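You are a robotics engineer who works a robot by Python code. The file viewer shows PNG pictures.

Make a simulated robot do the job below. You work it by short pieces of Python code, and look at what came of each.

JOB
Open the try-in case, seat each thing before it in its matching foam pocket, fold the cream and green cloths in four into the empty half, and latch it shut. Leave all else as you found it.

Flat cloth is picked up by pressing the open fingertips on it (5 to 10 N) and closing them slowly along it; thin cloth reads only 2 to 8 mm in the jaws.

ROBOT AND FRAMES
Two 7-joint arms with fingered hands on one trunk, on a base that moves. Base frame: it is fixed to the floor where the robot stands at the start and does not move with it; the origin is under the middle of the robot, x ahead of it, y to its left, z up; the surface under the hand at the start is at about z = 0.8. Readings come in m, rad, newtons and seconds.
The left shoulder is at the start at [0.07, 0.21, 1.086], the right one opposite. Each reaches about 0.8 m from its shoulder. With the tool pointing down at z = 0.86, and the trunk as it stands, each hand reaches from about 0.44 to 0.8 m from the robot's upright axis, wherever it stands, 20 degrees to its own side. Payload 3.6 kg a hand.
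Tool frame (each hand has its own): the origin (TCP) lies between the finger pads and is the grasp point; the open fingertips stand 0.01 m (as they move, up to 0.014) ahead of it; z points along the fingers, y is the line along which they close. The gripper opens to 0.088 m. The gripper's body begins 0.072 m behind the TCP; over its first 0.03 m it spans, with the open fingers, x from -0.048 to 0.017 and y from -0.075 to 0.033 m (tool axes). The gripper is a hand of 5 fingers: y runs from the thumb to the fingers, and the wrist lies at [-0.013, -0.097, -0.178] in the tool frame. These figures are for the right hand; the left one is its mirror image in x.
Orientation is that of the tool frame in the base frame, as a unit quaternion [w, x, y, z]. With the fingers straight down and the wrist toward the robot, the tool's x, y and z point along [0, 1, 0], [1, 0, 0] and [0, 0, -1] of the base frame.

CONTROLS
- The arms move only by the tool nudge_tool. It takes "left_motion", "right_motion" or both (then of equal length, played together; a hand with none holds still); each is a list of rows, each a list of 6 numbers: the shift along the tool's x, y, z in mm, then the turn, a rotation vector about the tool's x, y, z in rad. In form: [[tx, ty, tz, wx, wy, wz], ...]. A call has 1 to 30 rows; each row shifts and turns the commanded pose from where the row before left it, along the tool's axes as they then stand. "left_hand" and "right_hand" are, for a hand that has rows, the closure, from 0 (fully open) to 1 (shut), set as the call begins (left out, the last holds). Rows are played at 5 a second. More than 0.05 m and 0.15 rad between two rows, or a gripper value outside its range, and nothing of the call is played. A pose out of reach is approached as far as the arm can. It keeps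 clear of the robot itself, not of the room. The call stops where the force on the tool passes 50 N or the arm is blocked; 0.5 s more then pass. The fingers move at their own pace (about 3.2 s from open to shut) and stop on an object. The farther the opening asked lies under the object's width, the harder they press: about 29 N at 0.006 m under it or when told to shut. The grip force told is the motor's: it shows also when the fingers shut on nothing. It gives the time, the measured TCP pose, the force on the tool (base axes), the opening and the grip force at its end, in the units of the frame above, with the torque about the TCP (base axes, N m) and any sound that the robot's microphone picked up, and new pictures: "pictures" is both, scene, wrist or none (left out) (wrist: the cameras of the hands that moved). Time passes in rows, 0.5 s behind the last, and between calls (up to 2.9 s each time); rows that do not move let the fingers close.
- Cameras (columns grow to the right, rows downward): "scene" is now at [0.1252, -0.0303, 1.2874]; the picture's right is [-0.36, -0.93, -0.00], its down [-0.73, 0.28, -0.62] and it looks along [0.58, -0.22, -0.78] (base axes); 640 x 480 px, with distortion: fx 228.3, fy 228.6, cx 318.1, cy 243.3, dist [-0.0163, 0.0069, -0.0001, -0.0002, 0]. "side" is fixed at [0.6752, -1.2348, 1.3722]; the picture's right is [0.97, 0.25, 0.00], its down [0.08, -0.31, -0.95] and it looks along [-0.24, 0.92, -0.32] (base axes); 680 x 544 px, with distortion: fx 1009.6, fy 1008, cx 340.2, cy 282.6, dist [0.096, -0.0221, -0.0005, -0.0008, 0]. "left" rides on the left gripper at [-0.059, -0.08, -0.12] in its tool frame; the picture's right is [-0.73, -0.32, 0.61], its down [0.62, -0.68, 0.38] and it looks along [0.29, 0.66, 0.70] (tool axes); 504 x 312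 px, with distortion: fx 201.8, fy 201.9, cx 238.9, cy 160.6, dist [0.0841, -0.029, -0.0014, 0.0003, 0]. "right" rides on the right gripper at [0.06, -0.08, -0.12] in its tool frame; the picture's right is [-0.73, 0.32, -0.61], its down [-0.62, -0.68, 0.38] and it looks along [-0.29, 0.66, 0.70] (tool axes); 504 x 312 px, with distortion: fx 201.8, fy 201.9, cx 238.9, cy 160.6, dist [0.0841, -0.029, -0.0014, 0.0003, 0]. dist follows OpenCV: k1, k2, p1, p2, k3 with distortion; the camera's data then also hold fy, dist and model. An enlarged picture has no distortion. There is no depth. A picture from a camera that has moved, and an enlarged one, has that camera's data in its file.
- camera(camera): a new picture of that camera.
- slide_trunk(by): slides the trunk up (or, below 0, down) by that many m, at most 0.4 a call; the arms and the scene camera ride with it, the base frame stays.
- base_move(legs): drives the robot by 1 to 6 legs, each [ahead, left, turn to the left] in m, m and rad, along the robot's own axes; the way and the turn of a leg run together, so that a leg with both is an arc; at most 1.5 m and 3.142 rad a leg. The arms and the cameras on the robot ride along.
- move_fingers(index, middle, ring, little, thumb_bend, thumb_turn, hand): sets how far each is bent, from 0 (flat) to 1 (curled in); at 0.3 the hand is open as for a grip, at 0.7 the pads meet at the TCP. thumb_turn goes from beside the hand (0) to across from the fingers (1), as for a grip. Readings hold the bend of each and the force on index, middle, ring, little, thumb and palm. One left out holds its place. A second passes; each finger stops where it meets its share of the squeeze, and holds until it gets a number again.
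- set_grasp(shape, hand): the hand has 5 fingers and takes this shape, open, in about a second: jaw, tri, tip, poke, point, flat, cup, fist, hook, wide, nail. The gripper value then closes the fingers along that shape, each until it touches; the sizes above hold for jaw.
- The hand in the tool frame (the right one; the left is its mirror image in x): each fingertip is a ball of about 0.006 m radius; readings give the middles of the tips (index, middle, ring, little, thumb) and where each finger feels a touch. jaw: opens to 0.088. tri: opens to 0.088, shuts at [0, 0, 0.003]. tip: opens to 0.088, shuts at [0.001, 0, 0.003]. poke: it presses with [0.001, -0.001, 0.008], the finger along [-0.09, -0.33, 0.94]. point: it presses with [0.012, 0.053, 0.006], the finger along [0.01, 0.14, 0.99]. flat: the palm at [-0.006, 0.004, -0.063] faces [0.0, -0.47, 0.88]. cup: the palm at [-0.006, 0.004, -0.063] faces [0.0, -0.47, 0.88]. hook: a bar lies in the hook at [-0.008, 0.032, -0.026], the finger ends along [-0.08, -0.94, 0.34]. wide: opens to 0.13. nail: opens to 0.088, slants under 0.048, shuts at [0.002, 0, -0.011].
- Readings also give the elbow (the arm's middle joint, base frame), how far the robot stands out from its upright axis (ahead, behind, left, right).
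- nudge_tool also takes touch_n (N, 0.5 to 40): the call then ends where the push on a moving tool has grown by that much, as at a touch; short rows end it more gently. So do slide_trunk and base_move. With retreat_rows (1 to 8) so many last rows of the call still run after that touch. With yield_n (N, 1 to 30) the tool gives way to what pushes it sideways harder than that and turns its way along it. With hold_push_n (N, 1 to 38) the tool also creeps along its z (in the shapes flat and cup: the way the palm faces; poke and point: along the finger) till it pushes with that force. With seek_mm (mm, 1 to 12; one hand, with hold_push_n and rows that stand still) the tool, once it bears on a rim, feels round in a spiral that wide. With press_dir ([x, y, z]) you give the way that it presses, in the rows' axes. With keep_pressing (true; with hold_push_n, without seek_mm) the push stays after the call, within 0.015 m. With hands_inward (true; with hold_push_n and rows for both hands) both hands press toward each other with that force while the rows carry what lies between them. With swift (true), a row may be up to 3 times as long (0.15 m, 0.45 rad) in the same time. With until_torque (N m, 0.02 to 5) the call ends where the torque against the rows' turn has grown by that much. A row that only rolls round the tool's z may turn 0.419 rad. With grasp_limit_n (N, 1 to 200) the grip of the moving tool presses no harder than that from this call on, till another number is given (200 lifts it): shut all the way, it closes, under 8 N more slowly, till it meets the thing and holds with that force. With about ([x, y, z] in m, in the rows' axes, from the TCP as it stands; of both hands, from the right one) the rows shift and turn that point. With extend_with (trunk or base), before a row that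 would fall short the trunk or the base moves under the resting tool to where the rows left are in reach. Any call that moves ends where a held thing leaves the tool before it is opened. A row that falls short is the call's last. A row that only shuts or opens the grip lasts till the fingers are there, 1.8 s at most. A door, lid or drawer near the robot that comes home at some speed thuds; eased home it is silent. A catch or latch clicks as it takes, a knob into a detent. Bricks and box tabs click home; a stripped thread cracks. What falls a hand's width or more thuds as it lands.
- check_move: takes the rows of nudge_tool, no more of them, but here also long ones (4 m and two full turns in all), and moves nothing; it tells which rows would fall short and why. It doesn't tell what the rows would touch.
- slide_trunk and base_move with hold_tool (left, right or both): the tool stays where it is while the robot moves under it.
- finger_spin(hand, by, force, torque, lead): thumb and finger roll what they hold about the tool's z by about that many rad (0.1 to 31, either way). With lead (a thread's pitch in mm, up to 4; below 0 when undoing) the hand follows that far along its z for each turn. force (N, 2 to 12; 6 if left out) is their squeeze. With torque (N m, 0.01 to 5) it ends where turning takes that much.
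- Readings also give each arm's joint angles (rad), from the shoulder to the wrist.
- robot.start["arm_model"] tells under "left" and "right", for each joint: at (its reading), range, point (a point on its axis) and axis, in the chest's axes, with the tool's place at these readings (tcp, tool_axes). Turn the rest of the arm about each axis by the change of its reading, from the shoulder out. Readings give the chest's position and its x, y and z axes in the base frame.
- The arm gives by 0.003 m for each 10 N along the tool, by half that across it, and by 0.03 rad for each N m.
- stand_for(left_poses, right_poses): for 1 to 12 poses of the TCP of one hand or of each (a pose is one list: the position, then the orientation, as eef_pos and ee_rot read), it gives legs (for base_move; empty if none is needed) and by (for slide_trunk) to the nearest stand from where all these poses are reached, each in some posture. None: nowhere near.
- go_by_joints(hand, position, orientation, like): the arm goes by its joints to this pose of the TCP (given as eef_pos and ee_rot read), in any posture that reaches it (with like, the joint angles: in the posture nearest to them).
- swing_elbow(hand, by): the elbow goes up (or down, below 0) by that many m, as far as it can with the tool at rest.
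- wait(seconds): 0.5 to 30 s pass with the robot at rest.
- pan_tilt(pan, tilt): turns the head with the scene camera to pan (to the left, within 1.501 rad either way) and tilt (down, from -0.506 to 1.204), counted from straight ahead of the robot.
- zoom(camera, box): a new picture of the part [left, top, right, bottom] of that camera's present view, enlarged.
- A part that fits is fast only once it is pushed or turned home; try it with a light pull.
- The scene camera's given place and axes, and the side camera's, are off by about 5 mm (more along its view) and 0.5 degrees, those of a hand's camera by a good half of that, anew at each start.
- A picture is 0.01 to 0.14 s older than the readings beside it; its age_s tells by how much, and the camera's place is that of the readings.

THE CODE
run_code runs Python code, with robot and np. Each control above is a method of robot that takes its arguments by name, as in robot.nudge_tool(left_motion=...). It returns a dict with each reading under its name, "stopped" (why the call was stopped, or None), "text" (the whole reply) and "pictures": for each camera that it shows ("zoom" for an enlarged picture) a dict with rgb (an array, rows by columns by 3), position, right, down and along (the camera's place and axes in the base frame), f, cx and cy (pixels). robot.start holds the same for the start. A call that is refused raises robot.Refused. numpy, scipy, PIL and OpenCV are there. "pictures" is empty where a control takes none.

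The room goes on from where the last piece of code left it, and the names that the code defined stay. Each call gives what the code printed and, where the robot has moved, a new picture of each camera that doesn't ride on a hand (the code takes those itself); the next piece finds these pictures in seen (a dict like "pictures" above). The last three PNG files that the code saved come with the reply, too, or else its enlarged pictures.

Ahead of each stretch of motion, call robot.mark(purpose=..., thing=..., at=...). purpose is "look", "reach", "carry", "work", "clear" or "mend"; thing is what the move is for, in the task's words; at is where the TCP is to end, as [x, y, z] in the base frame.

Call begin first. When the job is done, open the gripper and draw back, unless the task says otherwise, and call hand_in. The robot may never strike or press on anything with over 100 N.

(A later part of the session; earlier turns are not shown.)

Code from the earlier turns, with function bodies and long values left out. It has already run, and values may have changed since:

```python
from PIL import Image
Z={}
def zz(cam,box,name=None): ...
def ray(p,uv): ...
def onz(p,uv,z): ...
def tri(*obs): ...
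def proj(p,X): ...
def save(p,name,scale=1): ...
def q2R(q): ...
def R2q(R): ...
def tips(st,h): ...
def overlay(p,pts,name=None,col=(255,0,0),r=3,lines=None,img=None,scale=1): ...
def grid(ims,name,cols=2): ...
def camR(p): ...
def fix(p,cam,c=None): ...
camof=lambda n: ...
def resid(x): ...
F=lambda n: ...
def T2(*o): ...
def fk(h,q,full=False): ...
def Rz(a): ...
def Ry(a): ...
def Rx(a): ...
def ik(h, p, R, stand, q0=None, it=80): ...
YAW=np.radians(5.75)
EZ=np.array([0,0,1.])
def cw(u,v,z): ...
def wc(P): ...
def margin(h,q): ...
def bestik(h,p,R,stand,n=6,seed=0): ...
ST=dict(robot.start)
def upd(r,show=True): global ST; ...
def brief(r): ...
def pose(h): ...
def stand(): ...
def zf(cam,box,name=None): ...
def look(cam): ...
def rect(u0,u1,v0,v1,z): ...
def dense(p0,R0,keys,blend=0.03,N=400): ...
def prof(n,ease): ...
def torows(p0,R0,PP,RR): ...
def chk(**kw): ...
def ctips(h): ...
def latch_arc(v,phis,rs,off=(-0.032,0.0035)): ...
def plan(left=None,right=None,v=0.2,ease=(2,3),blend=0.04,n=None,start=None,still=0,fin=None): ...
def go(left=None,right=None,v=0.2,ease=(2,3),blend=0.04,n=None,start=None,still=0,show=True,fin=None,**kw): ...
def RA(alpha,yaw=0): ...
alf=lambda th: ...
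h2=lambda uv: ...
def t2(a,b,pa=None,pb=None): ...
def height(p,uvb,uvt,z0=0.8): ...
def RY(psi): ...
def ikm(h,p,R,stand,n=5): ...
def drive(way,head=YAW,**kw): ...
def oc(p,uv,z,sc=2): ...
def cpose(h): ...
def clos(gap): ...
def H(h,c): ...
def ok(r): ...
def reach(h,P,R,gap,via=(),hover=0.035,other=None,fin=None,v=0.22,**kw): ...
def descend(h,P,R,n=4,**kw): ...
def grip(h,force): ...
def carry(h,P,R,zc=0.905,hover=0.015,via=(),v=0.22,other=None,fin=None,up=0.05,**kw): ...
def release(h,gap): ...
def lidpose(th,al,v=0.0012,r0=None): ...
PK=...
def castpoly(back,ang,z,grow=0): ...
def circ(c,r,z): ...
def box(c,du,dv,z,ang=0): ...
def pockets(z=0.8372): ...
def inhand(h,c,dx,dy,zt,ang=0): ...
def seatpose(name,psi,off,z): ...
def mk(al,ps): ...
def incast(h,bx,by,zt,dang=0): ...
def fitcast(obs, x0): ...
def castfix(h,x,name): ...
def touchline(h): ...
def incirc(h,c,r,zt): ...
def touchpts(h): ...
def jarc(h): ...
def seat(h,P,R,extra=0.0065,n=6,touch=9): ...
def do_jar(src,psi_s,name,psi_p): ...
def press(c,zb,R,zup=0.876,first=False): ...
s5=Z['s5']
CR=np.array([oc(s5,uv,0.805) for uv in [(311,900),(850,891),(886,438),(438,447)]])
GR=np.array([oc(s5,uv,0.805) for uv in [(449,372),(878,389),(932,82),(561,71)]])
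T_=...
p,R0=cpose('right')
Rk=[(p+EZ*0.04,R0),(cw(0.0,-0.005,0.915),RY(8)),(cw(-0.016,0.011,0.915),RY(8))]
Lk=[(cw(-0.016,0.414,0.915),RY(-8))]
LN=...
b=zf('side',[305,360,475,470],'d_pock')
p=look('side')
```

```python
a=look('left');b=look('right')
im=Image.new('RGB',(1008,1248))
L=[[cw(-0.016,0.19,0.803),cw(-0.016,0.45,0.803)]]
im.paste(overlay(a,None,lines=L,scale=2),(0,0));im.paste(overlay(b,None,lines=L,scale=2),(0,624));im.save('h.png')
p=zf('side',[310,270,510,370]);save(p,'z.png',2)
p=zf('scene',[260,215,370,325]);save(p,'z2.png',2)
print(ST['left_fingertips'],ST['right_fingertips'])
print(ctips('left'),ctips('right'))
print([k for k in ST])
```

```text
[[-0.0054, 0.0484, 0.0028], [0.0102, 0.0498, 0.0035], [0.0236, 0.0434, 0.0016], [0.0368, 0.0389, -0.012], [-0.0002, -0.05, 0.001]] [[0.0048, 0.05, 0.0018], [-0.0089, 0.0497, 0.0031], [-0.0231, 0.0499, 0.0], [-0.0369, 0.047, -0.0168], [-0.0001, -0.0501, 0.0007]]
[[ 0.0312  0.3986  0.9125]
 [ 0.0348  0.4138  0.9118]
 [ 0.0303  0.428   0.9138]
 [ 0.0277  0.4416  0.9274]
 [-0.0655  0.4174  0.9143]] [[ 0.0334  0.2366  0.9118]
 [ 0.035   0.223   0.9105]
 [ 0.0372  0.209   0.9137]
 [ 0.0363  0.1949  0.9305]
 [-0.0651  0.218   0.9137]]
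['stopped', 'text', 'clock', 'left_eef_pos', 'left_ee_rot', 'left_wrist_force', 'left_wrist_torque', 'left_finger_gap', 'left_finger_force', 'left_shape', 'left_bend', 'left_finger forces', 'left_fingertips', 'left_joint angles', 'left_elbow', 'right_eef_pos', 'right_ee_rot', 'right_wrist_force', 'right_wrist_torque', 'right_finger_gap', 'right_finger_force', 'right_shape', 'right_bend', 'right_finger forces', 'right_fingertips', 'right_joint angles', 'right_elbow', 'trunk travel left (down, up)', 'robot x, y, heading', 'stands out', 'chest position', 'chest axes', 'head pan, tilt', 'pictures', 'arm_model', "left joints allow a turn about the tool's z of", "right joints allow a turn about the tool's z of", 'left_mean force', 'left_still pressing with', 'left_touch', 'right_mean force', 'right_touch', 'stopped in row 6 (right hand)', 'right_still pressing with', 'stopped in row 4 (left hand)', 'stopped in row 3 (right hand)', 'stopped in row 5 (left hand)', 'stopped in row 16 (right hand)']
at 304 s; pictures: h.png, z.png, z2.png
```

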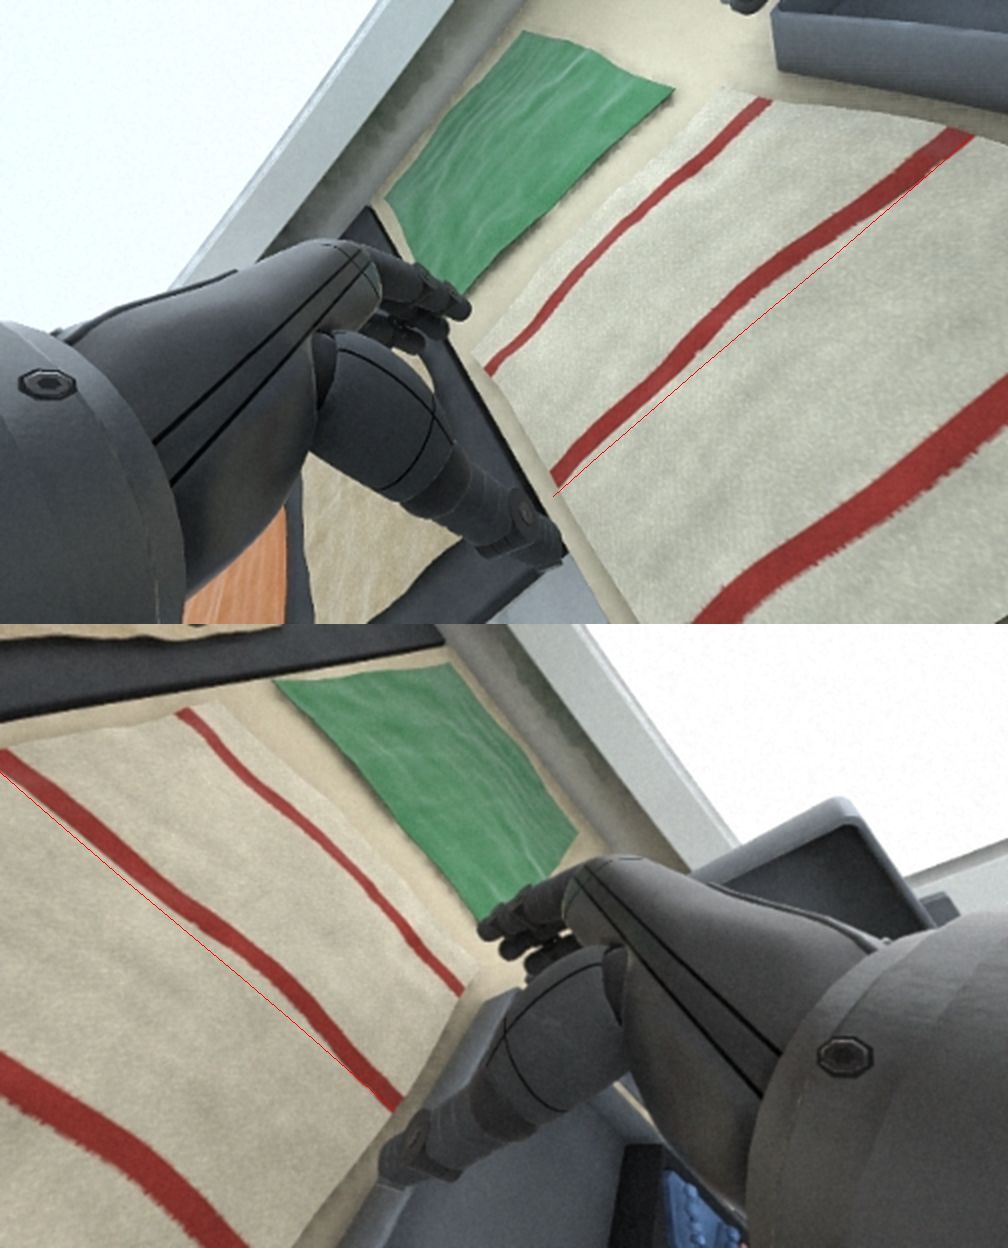

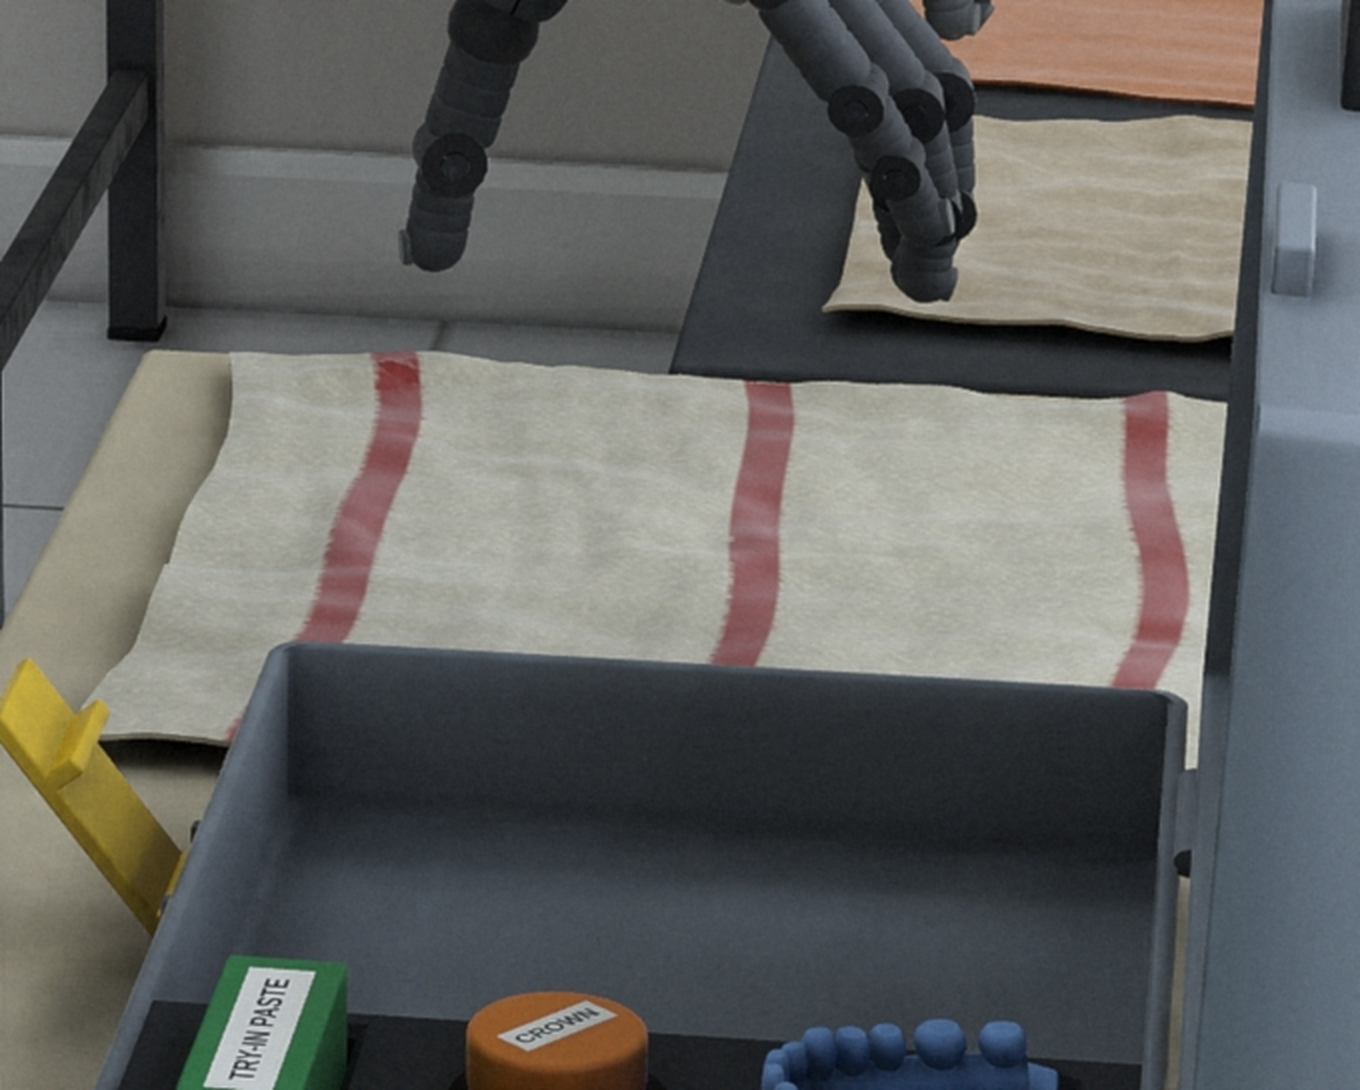

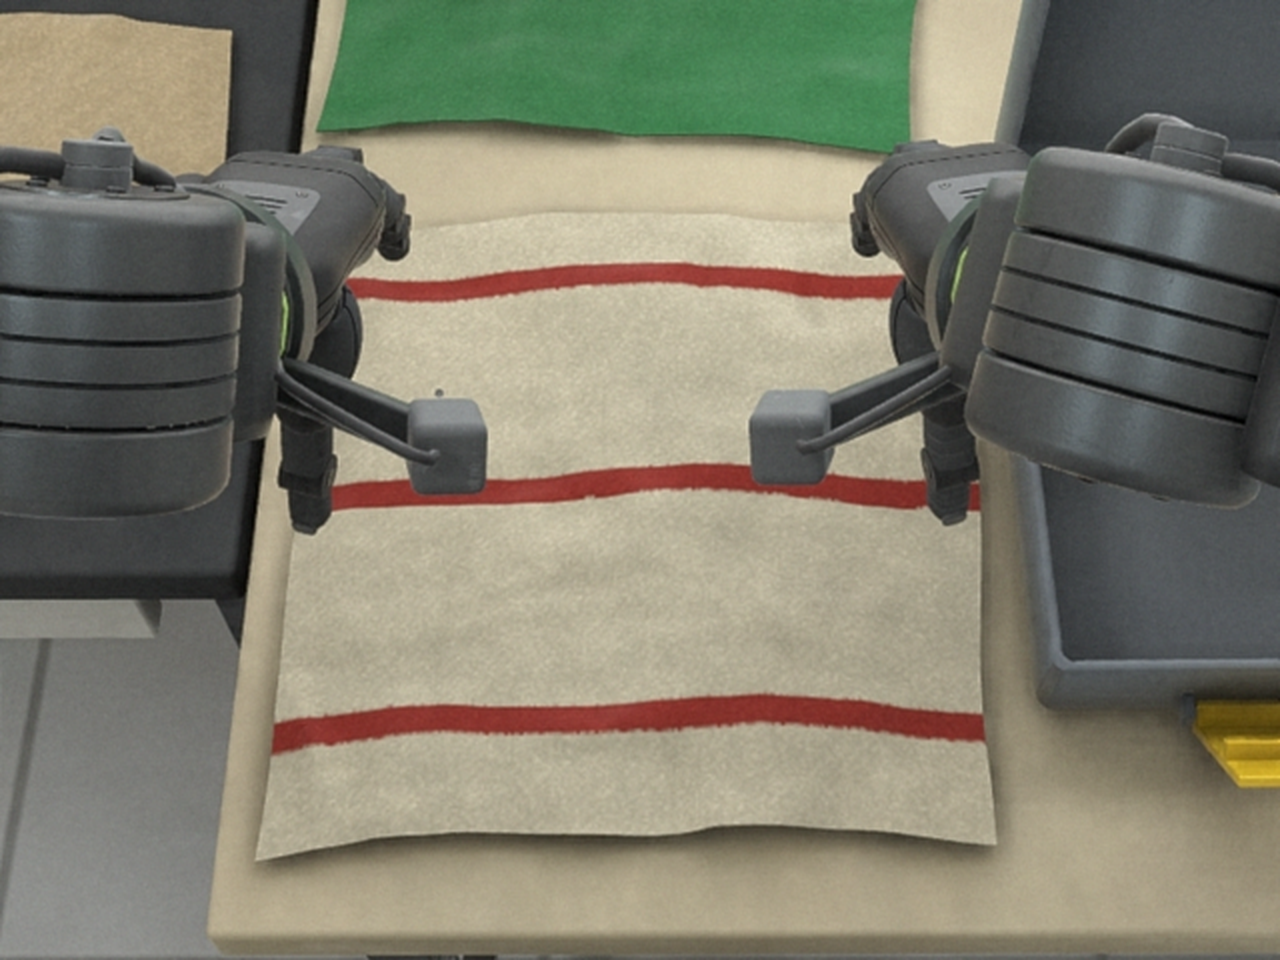

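```python
PL=cw(-0.016,0.409,0.819);PR=cw(-0.016,0.233,0.819)
r=chk(left=[(PL,RY(-3))],right=[(PR,RY(3))])
if 'short' not in r['text']:
    robot.mark(purpose='reach',thing='cream cloth',at=[float(x) for x in cw(-0.016,0.233,0.813)])
    go(left=[(PL,RY(-3))],right=[(PR,RY(3))],v=0.12,left_hand=clos(0.056),right_hand=clos(0.056),grasp_limit_n=20)
    print(ctips('left'),ctips('right'))
```

```text
4 rows: every row is in reach
left fingertips at the last pose, as now bent (base frame): [[0.455, 0.276, 0.817], [0.455, 0.291, 0.816], [0.454, 0.304, 0.819], [0.452, 0.317, 0.835], [0.356, 0.276, 0.818]]
right fingertips at the last pose, as now bent (base frame): [[0.471, 0.115, 0.817], [0.474, 0.102, 0.816], [0.476, 0.088, 0.819], [0.476, 0.073, 0.835], [0.374, 0.095, 0.818]]
L [0.4059 0.2787 0.8196] case [-0.0154  0.4103  0.8196] F [-0.4, -0.7, -0.3] gap 0.0547 grip 0.0 ff [0.1, 0.1, 0.0, 0.0, 0.1, 0.0]
R [0.4229 0.1023 0.8192] case [-0.0161  0.2331  0.8192] F [-0.3, -0.4, -0.4] gap 0.0556 grip 0.1 ff [0.1, 0.1, 0.0, 0.1, 0.0, 0.0]
  > left joints allow a turn about the tool's z of: [6.283, -0.349]
  > right joints allow a turn about the tool's z of: [0.175, -1.047]
  err left [0.4964 1.3609 0.6   ] mm  q [0.997, 0.639, -1.859, 1.847, 0.183, -1.126, 1.686]
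  err right [-0.1367  0.0753  0.2   ] mm  q [0.585, 0.572, -1.342, 1.815, 0.075, -1.21, 1.307]
[[ 0.0187  0.4034  0.8164]
 [ 0.0198  0.4182  0.8161]
 [ 0.0207  0.4304  0.8193]
 [ 0.0213  0.4428  0.8301]
 [-0.0501  0.4119  0.8176]] [[ 0.0176  0.2397  0.816 ]
 [ 0.0185  0.226   0.8159]
 [ 0.0193  0.212   0.8191]
 [ 0.0213  0.1994  0.8304]
 [-0.0517  0.231   0.8176]]
at 309 s; pictures: scene, side
```

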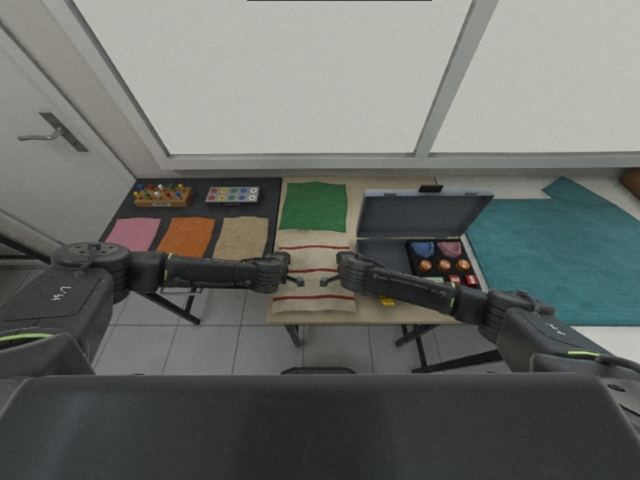

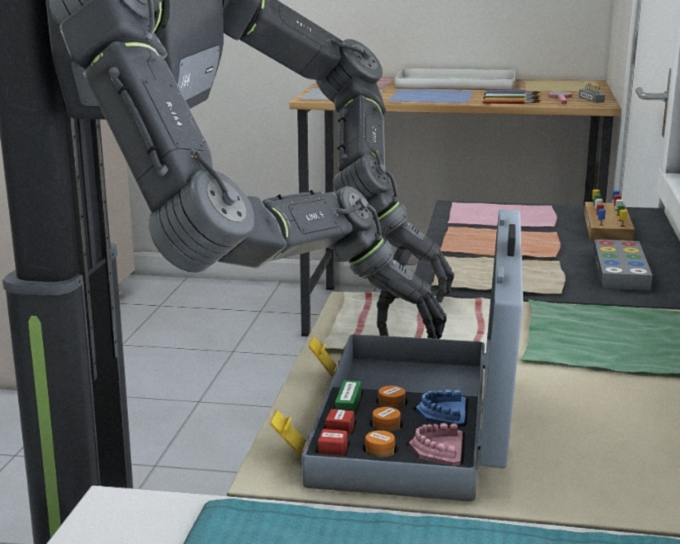

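```python
r=go(left=[(cw(-0.016,0.409,0.813),RA(88.8,-3))],right=[(cw(-0.016,0.233,0.813),RA(88.8,3))],n=2,ease=(1,1),still=4,hold_push_n=7)
print(r['text'][:1500])
print(ctips('left'),ctips('right'))
```

```text
L [0.4052 0.2765 0.8104] case [-0.0163  0.4082  0.8104] F [1.0, 0.7, 9.4] gap 0.0562 grip 0.0 ff [0.0, 0.1, 0.0, 0.1, 0.0, 0.1]
R [0.4237 0.1028 0.8093] case [-0.0153  0.2335  0.8093] F [0.4, -0.7, 7.2] gap 0.0551 grip 0.0 ff [0.0, 0.0, 0.1, 0.0, 0.0, 0.1]
  > left joints allow a turn about the tool's z of: [6.109, -0.349]
  > right joints allow a turn about the tool's z of: [0.349, -1.047]
  err left [-0.2036 -0.8391 -2.6   ] mm  q [0.965, 0.627, -1.852, 1.815, 0.141, -1.117, 1.71]
  err right [ 0.6633  0.5753 -3.7   ] mm  q [0.565, 0.565, -1.344, 1.778, 0.038, -1.169, 1.323]
clock: 310.6
left_eef_pos: [0.4052, 0.2765, 0.8104]
left_ee_rot: [0.006, 0.688, 0.726, 0.004]
left_wrist_force: [1.0, 0.7, 9.4]
left_mean force: [1.11, 0.5, 9.25]
left_wrist_torque: [-0.03, 0.35, -0.03]
left_finger_gap: 0.0562
left_finger_force: 0.0
left_shape: jaw
left_bend: [0.45, 0.45, 0.44, 0.46, 0.44, 1.0]
left_finger forces: [0.0, 0.1, 0.0, 0.1, 0.0, 0.1]
left_fingertips: [[-0.005, 0.0344, 0.0031], [0.0092, 0.0335, 0.0033], [0.0221, 0.0349, 0.0003], [0.0345, 0.0348, -0.0104], [0.0005, -0.035, 0.0035]]
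left_joint angles: [0.965, 0.627, -1.852, 1.815, 0.141, -1.117, 1.71]
left_elbow: [0.22, 0.527, 1.127]
right_eef_pos: [0.4237, 0.1028, 0.8093]
right_ee_rot: [0.003, 0.651, 0.759, 0.007]
right_wrist_force: [0.4, -0.7, 7.2]
right_mean force: [0.71, -0.8, 7.72]
right_wrist_torque: [0.08, 0.25, 0.07]
right_finger_gap: 0.0551
right_finger_force: 0.0
right_shape: jaw
right_bend: [0.45, 0.45, 0.45, 0.45, 0.45, 0.99]
right_finger forces: [0.0, 0.0, 0.1, 0.0, 0.0, 0.1]
right_fingertips: [[0.0048, 0.034, 0.0031], [-0.0089, 0.0342, 0.0033], [-0.0229, 0.0343, 0.0001], [-0.0356, 0.0356, -0.0112], [-0.0002, -0.0356, 0.0017]]
right_joint angles: [0.565, 0.565, -1.344, 1.778, 0.038, -1.169, 1.323]
right_elbow: [0.229, -0.193, 1.056]
left joints allow a turn about the tool's z of: [6.109, -0.349]
right joints allow a turn about the tool's z of: [0.349, -1.047]
trunk travel left (down, up): [-0.82, 0.12]
robot x, y, heading: [-0.0251, 0.1368, 0.095]
stands out: [0.5, 0.27, 0.44, 0.42]
chest
[[ 0.0179  0.4016  0.8078]
 [ 0.0176  0.4158  0.8075]
 [ 0.0196  0.4286  0.8105]
 [ 0.0199  0.4411  0.8212]
 [-0.0512  0.4103  0.8064]] [[ 0.0185  0.2401  0.8067]
 [ 0.0194  0.2264  0.8065]
 [ 0.0202  0.2124  0.8096]
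 [ 0.022   0.1998  0.8209]
 [-0.0508  0.2314  0.8071]]
at 311 s; pictures: scene, side
```

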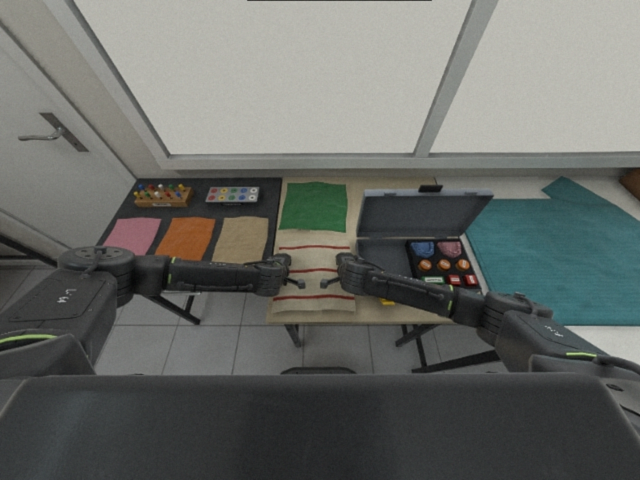

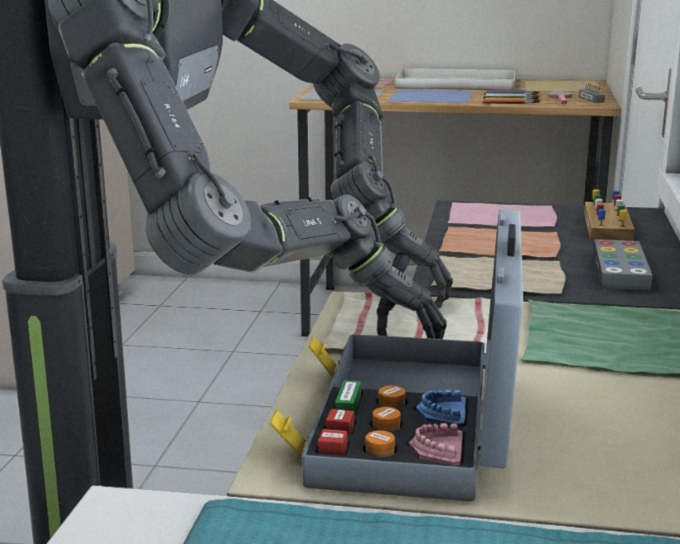

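```python
robot.mark(purpose='work',thing='cream cloth',at=[float(x) for x in cw(-0.016,0.233,0.809)])
r=upd(robot.nudge_tool(left_motion=[[0,0,0,0.021,0,0]]+[[0]*6]*11,right_motion=[[0,0,0,0.014,0,0]]+[[0]*6]*11,left_hand=1,right_hand=1,hold_push_n=7,grasp_limit_n=20))
print(ST['left_wrist_torque'],ST['right_wrist_torque'])
print(ctips('left'),ctips('right'))
a=look('left');b=look('right')
im=Image.new('RGB',(1008,1248))
im.paste(overlay(a,None,scale=2),(0,0));im.paste(overlay(b,None,scale=2),(0,624));im.save('h.png')
p=zf('side',[310,270,510,370]);save(p,'z.png',2)
p=zf('scene',[260,215,370,325]);save(p,'z2.png',2)
```

```text
L [0.405  0.2765 0.8104] case [-0.0165  0.4082  0.8104] F [-0.7, -1.4, 3.8] gap 0.0 grip 19.9 ff [0.1, 0.0, 0.0, 0.0, 0.0, 0.0]
R [0.4233 0.1033 0.8097] case [-0.0156  0.234   0.8097] F [-0.2, 0.3, 7.0] gap 0.0 grip 20.1 ff [0.0, 0.0, 0.0, 0.1, 0.0, 0.1]
  > left joints allow a turn about the tool's z of: [6.283, -0.349]
  > right joints allow a turn about the tool's z of: [0.349, -1.047]
[0.09, 0.05, 0.03] [0.14, 0.06, 0.05]
[[-0.0186  0.4044  0.8086]
 [-0.0153  0.4171  0.807 ]
 [-0.0166  0.4309  0.8095]
 [-0.015   0.4424  0.8202]
 [-0.0311  0.4085  0.8066]] [[-0.0172  0.2398  0.807 ]
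 [-0.0145  0.2257  0.806 ]
 [-0.0157  0.2104  0.8093]
 [-0.014   0.1991  0.8196]
 [-0.0286  0.2328  0.8062]]
at 314 s; pictures: scene, side, h.png, z.png, z2.png
```

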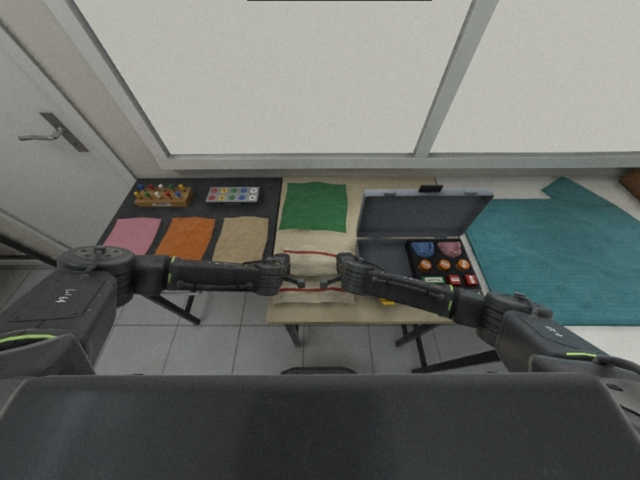

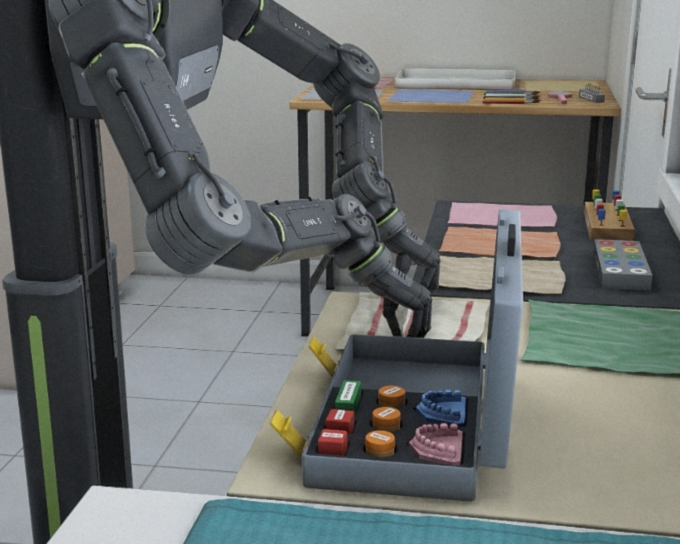

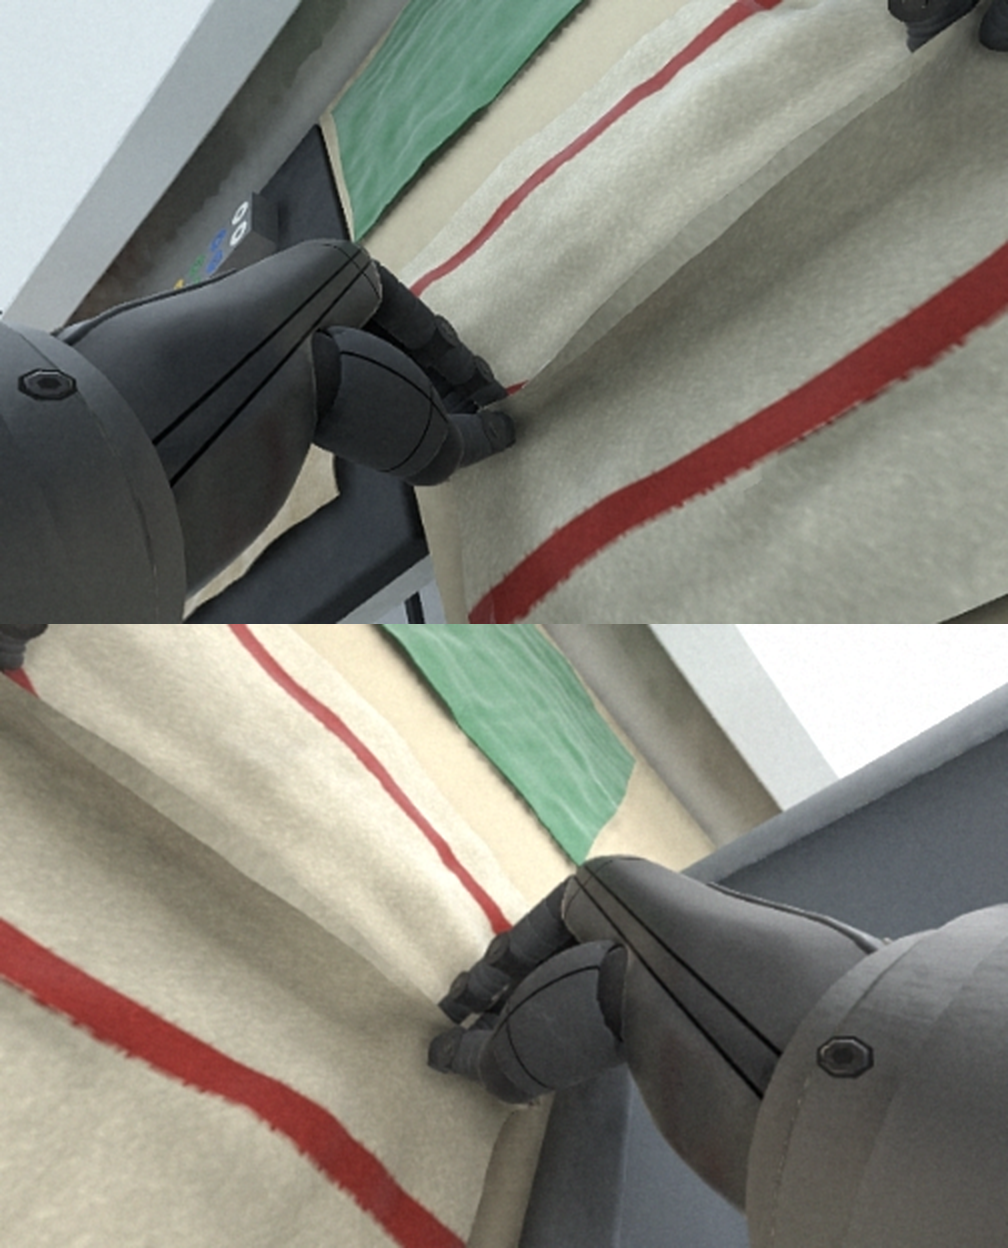

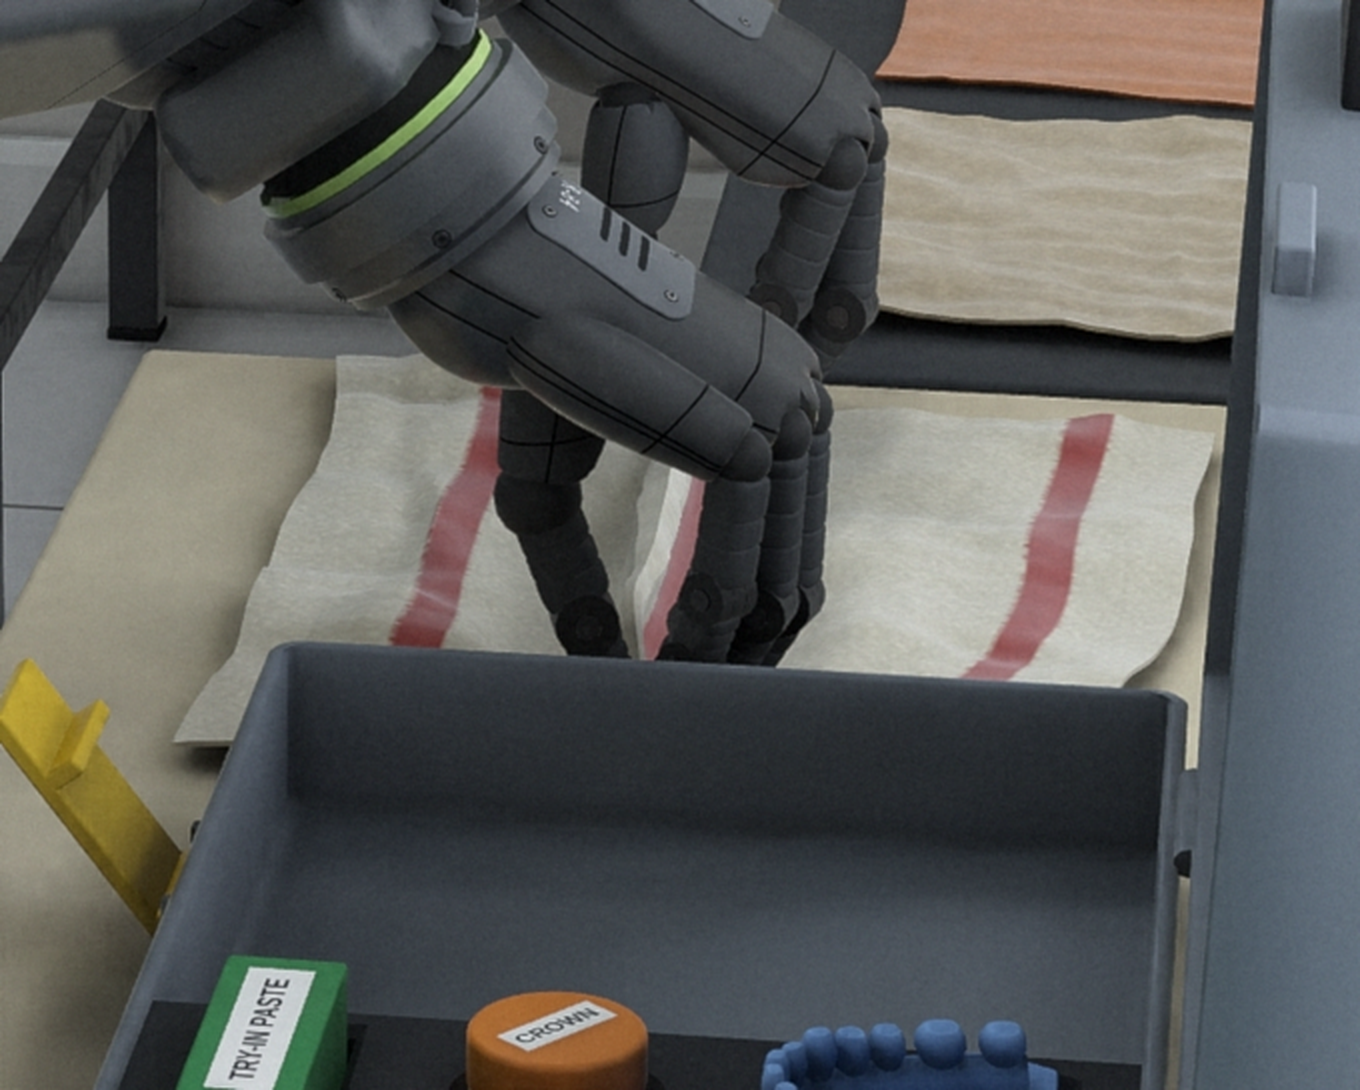

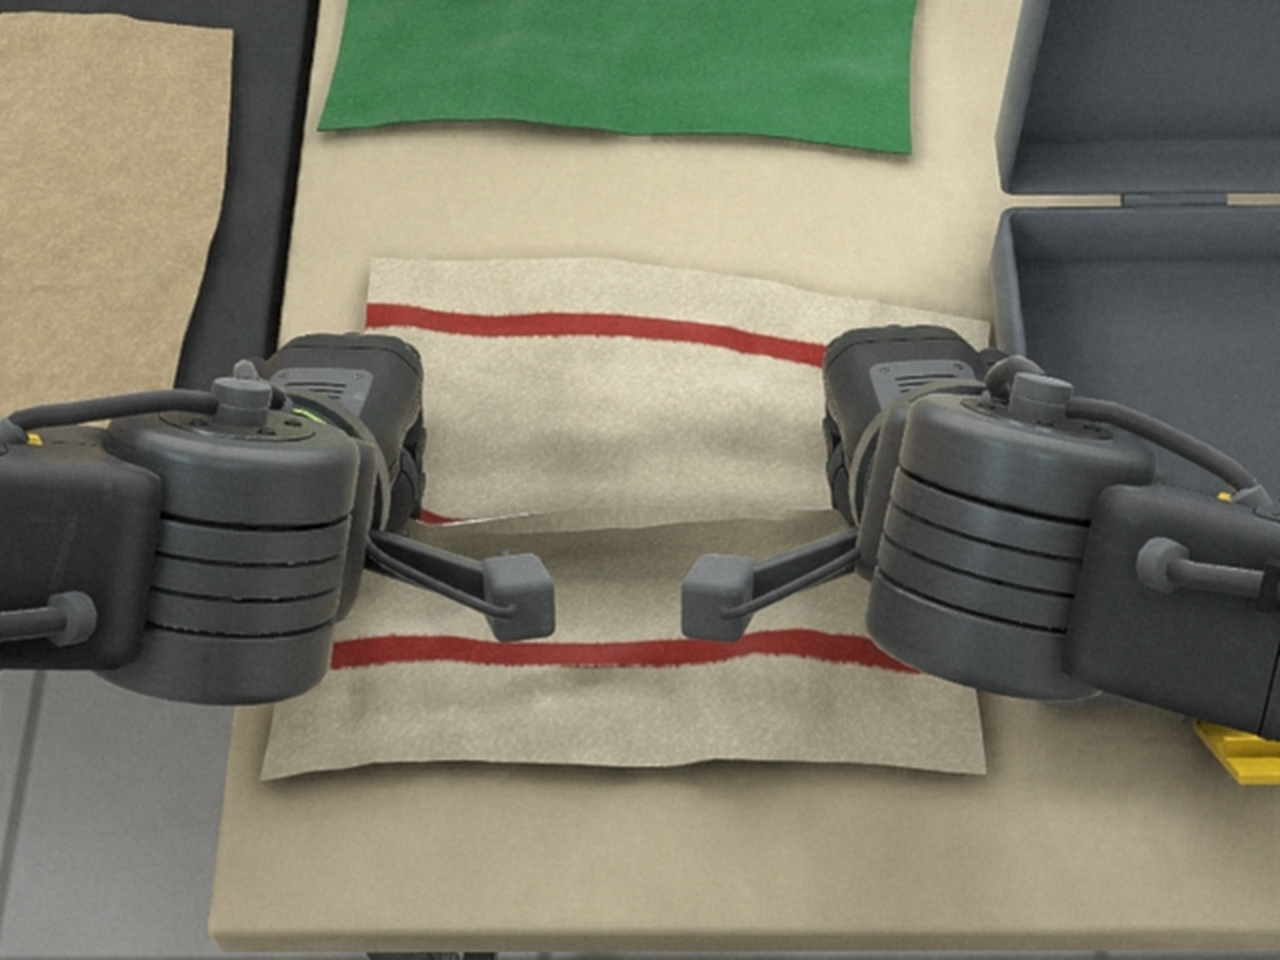

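```python
for nm,uv in dict(NL=(262,779),NR=(986,773),FL=(371,258),FR=(990,322)).items(): print(nm,oc(p,uv,0.803))
for nm,uv in dict(NL0=(257,860),NR0=(997,843)).items(): print(nm,oc(p,uv,0.803))
a=zf('left',[200,150,320,240]);b=zf('right',[180,150,300,240])
im=Image.new('RGB',(a['rgb'].shape[1]*2,a['rgb'].shape[0]*4))
im.paste(overlay(a,None,scale=2),(0,0));im.paste(overlay(b,None,scale=2),(0,a['rgb'].shape[0]*2));im.save('h.png')
print(ST['left_fingertips'],ST['right_fingertips'],ST['left_bend'],ST['right_bend'])
```

```text
NL [-0.1161  0.4476]
NR [-0.1172  0.1976]
FL [0.0968 0.4245]
FR [0.0635 0.1781]
NL0 [-0.1439  0.4466]
NR0 [-0.1414  0.1962]
[[-0.0039, -0.0019, 0.0018], [0.009, 0.0008, 0.0034], [0.0227, -0.0012, 0.0008], [0.0342, -0.0001, -0.0099], [-0.0004, -0.0146, 0.0037]] [[0.0058, -0.0013, 0.0027], [-0.0084, 0.0006, 0.0036], [-0.0236, -0.0013, 0.0002], [-0.0349, -0.0001, -0.0102], [-0.0006, -0.0131, 0.0033]] [0.72, 0.71, 0.72, 0.72, 0.64, 1.0] [0.71, 0.71, 0.72, 0.72, 0.65, 1.0]
at 314 s; pictures: h.png
```

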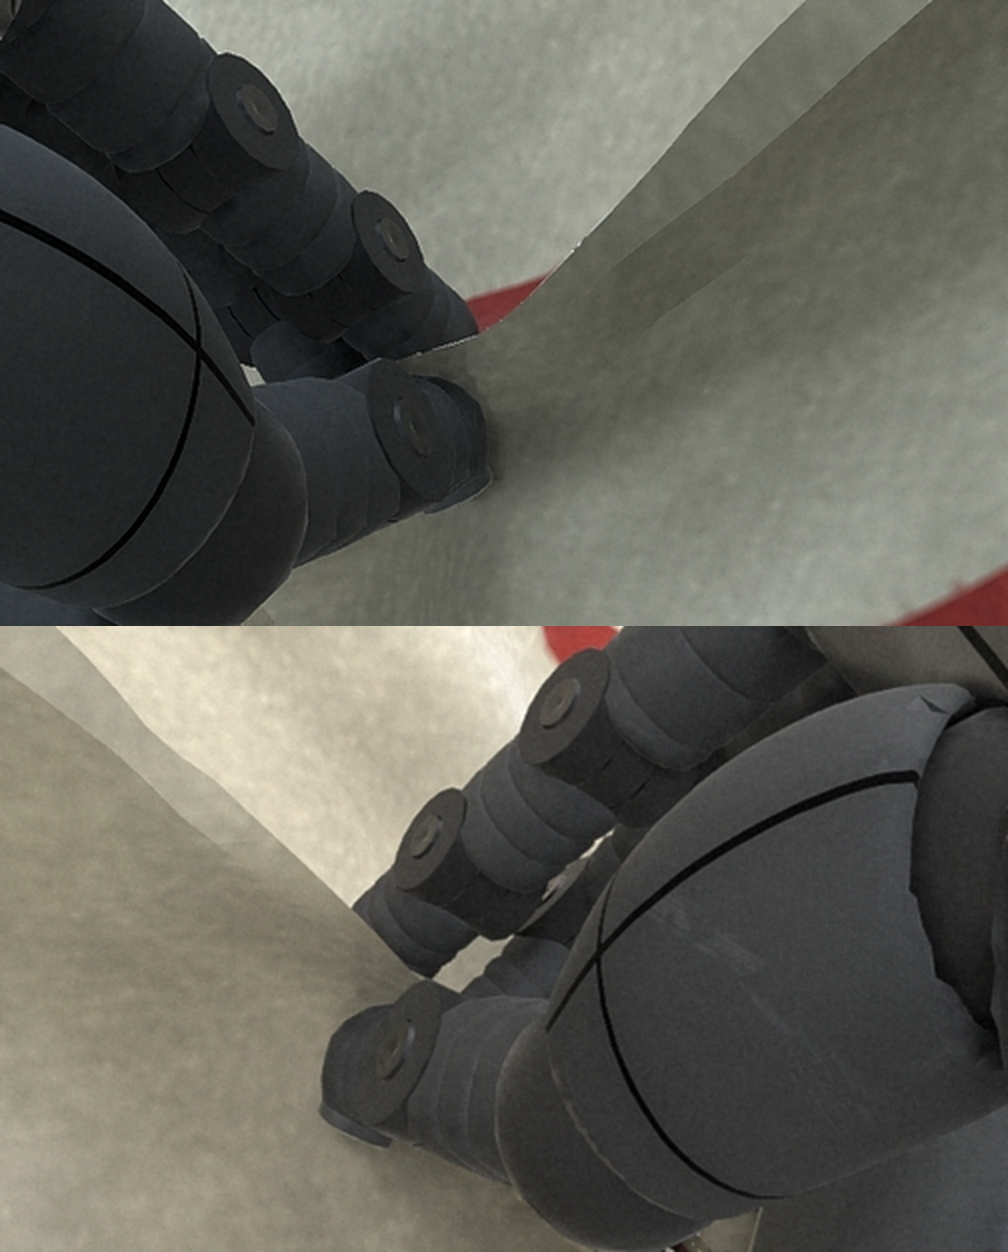

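```python
robot.mark(purpose='mend',thing='cream cloth',at=[float(x) for x in cw(-0.0165,0.408,0.809)])
go(left=[(cw(-0.014,0.408,0.817),RA(90,-3))],n=2,ease=(1,1),still=3,left_hand=clos(0.036))
print(ctips('left'),ST['left_wrist_torque'])
go(left=[(cw(-0.007,0.408,0.8105),RA(91,-3))],n=2,ease=(1,1),still=4,hold_push_n=9)
print(ctips('left'),ST['left_wrist_torque'])
p=zf('scene',[260,215,370,325]);save(p,'z2.png',2)
a=look('left');save(a,'h.png',2)
```

```text
L [0.4076 0.2771 0.8154] case [-0.0138  0.4085  0.8154] F [-0.4, 0.2, -0.6] gap 0.0352 grip 0.1 ff [0.0, 0.0, 0.1, 0.1, 0.0, 0.1]
R [0.4235 0.1033 0.8097] case [-0.0154  0.234   0.8097] F [-0.7, 0.3, 7.4] gap 0.0 grip 20.1 ff [0.0, 0.0, 0.0, 0.0, 0.0, 0.0]
  > left joints allow a turn about the tool's z of: [6.283, -0.349]
  err left [ 0.1063  0.5555 -1.6   ] mm  q [0.979, 0.63, -1.847, 1.824, 0.175, -1.117, 1.681]
[[ 0.0102  0.4023  0.8123]
 [ 0.0104  0.4155  0.8111]
 [ 0.0119  0.43    0.8149]
 [ 0.0145  0.4429  0.8263]
 [-0.0391  0.4106  0.8124]] [-0.02, -0.11, -0.02]
L [0.4149 0.2764 0.8108] case [-0.0066  0.4071  0.8108] F [-2.0, 0.0, 10.8] gap 0.0349 grip 0.0 ff [0.0, 0.0, 0.0, 0.0, 0.0, 0.1]
R [0.423  0.1029 0.8097] case [-0.016   0.2337  0.8097] F [-0.5, 0.0, 6.8] gap 0.0 grip 19.9 ff [0.1, 0.0, 0.1, 0.1, 0.1, 0.0]
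  > left joints allow a turn about the tool's z of: [1.222, -1.92]
  err left [ 0.4415 -0.8458  0.3   ] mm  q [0.981, 0.613, -1.834, 1.775, 0.208, -1.082, 1.656]
[[ 0.0184  0.401   0.8065]
 [ 0.0195  0.4146  0.8072]
 [ 0.0191  0.4285  0.8099]
 [ 0.0218  0.4415  0.8212]
 [-0.0305  0.4085  0.8083]] [0.03, -0.36, -0.01]
at 317 s; pictures: scene, side, z2.png, h.png
```

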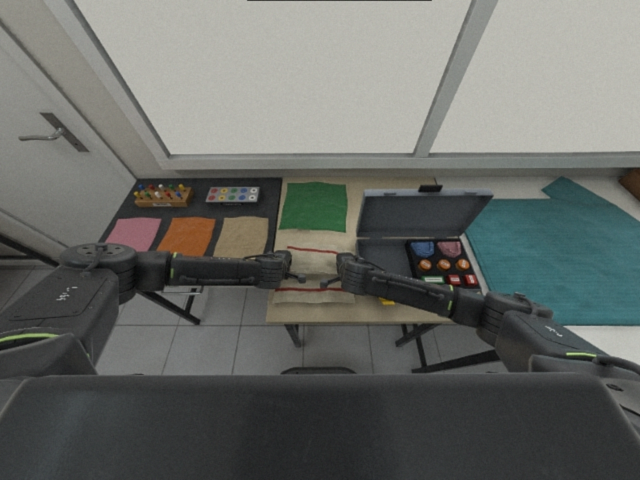

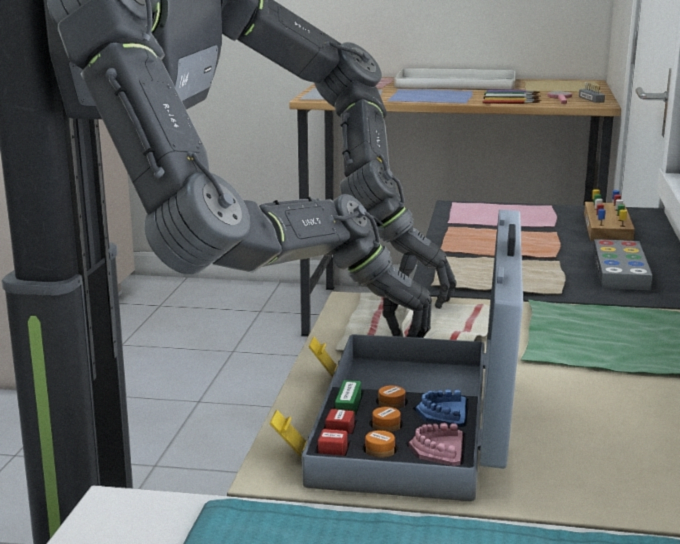

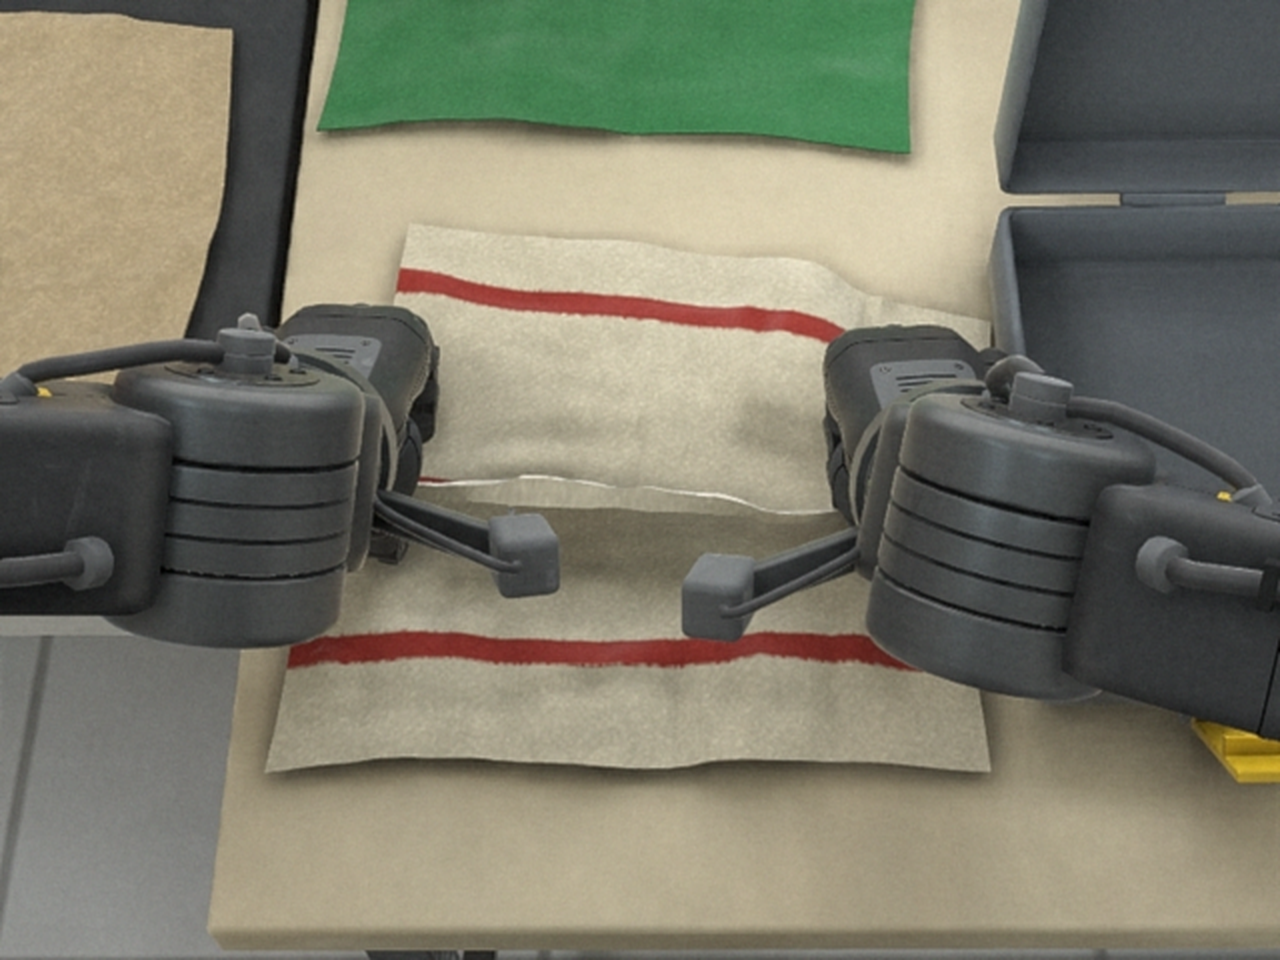

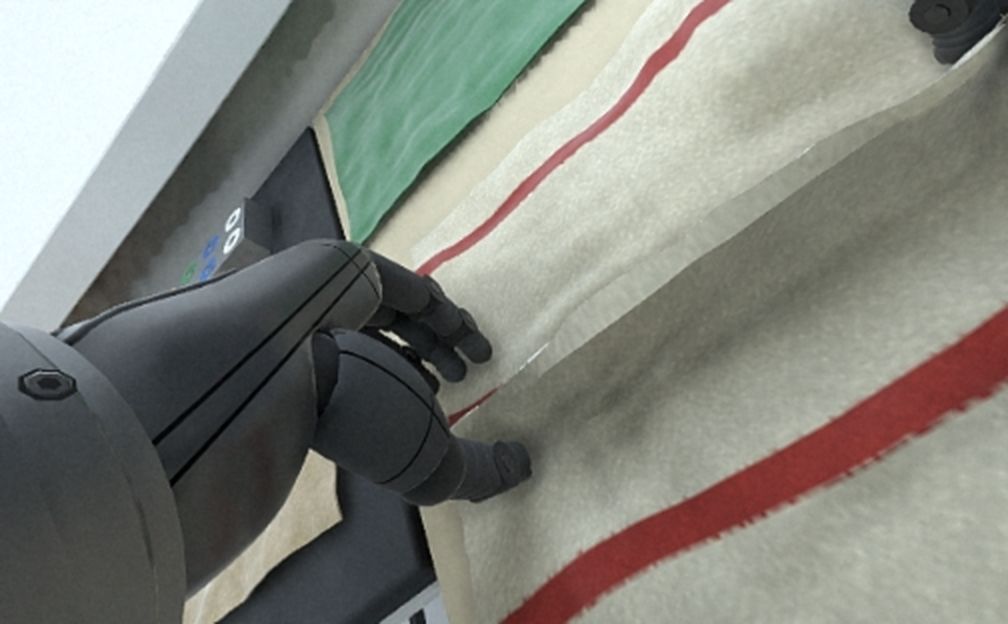

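```python
for nm,uv in dict(NL=(266,771),NR=(990,771),FL=(410,224),FR=(990,320)).items(): print(nm,oc(p,uv,0.803))
robot.mark(purpose='work',thing='cream cloth',at=[float(x) for x in cw(-0.012,0.408,0.809)])
r=upd(robot.nudge_tool(left_motion=[[0,-1,0,-0.006,0,0]]+[[0,-1,0,0,0,0]]*4+[[0]*6]*4,left_hand=1,hold_push_n=9,grasp_limit_n=20))
print(ST['left_wrist_torque'],ctips('left'))
p=zf('scene',[260,215,370,325]);save(p,'z2.png',2)
a=look('left');save(a,'h.png',2)
```

```text
NL [-0.1139  0.4463]
NR [-0.1172  0.1957]
FL [0.1127 0.4095]
FR [0.064  0.1775]
L [0.4095 0.2761 0.8101] case [-0.012   0.4074  0.8101] F [-0.1, -0.3, 6.5] gap 0.0022 grip 19.9 ff [0.1, 0.1, 0.0, 0.1, 0.0, 0.0]
R [0.4231 0.1029 0.8097] case [-0.0159  0.2337  0.8097] F [-0.8, -0.9, 7.4] gap 0.0 grip 20.0 ff [0.0, 0.0, 0.0, 0.1, 0.1, 0.0]
  > left joints allow a turn about the tool's z of: [6.283, -1.571]
[0.08, 0.05, 0.03] [[-0.0037  0.4024  0.8082]
 [-0.0065  0.4152  0.8067]
 [-0.0085  0.4305  0.8104]
 [-0.007   0.4419  0.8203]
 [-0.0182  0.4075  0.8075]]
at 319 s; pictures: scene, side, z2.png, h.png
```

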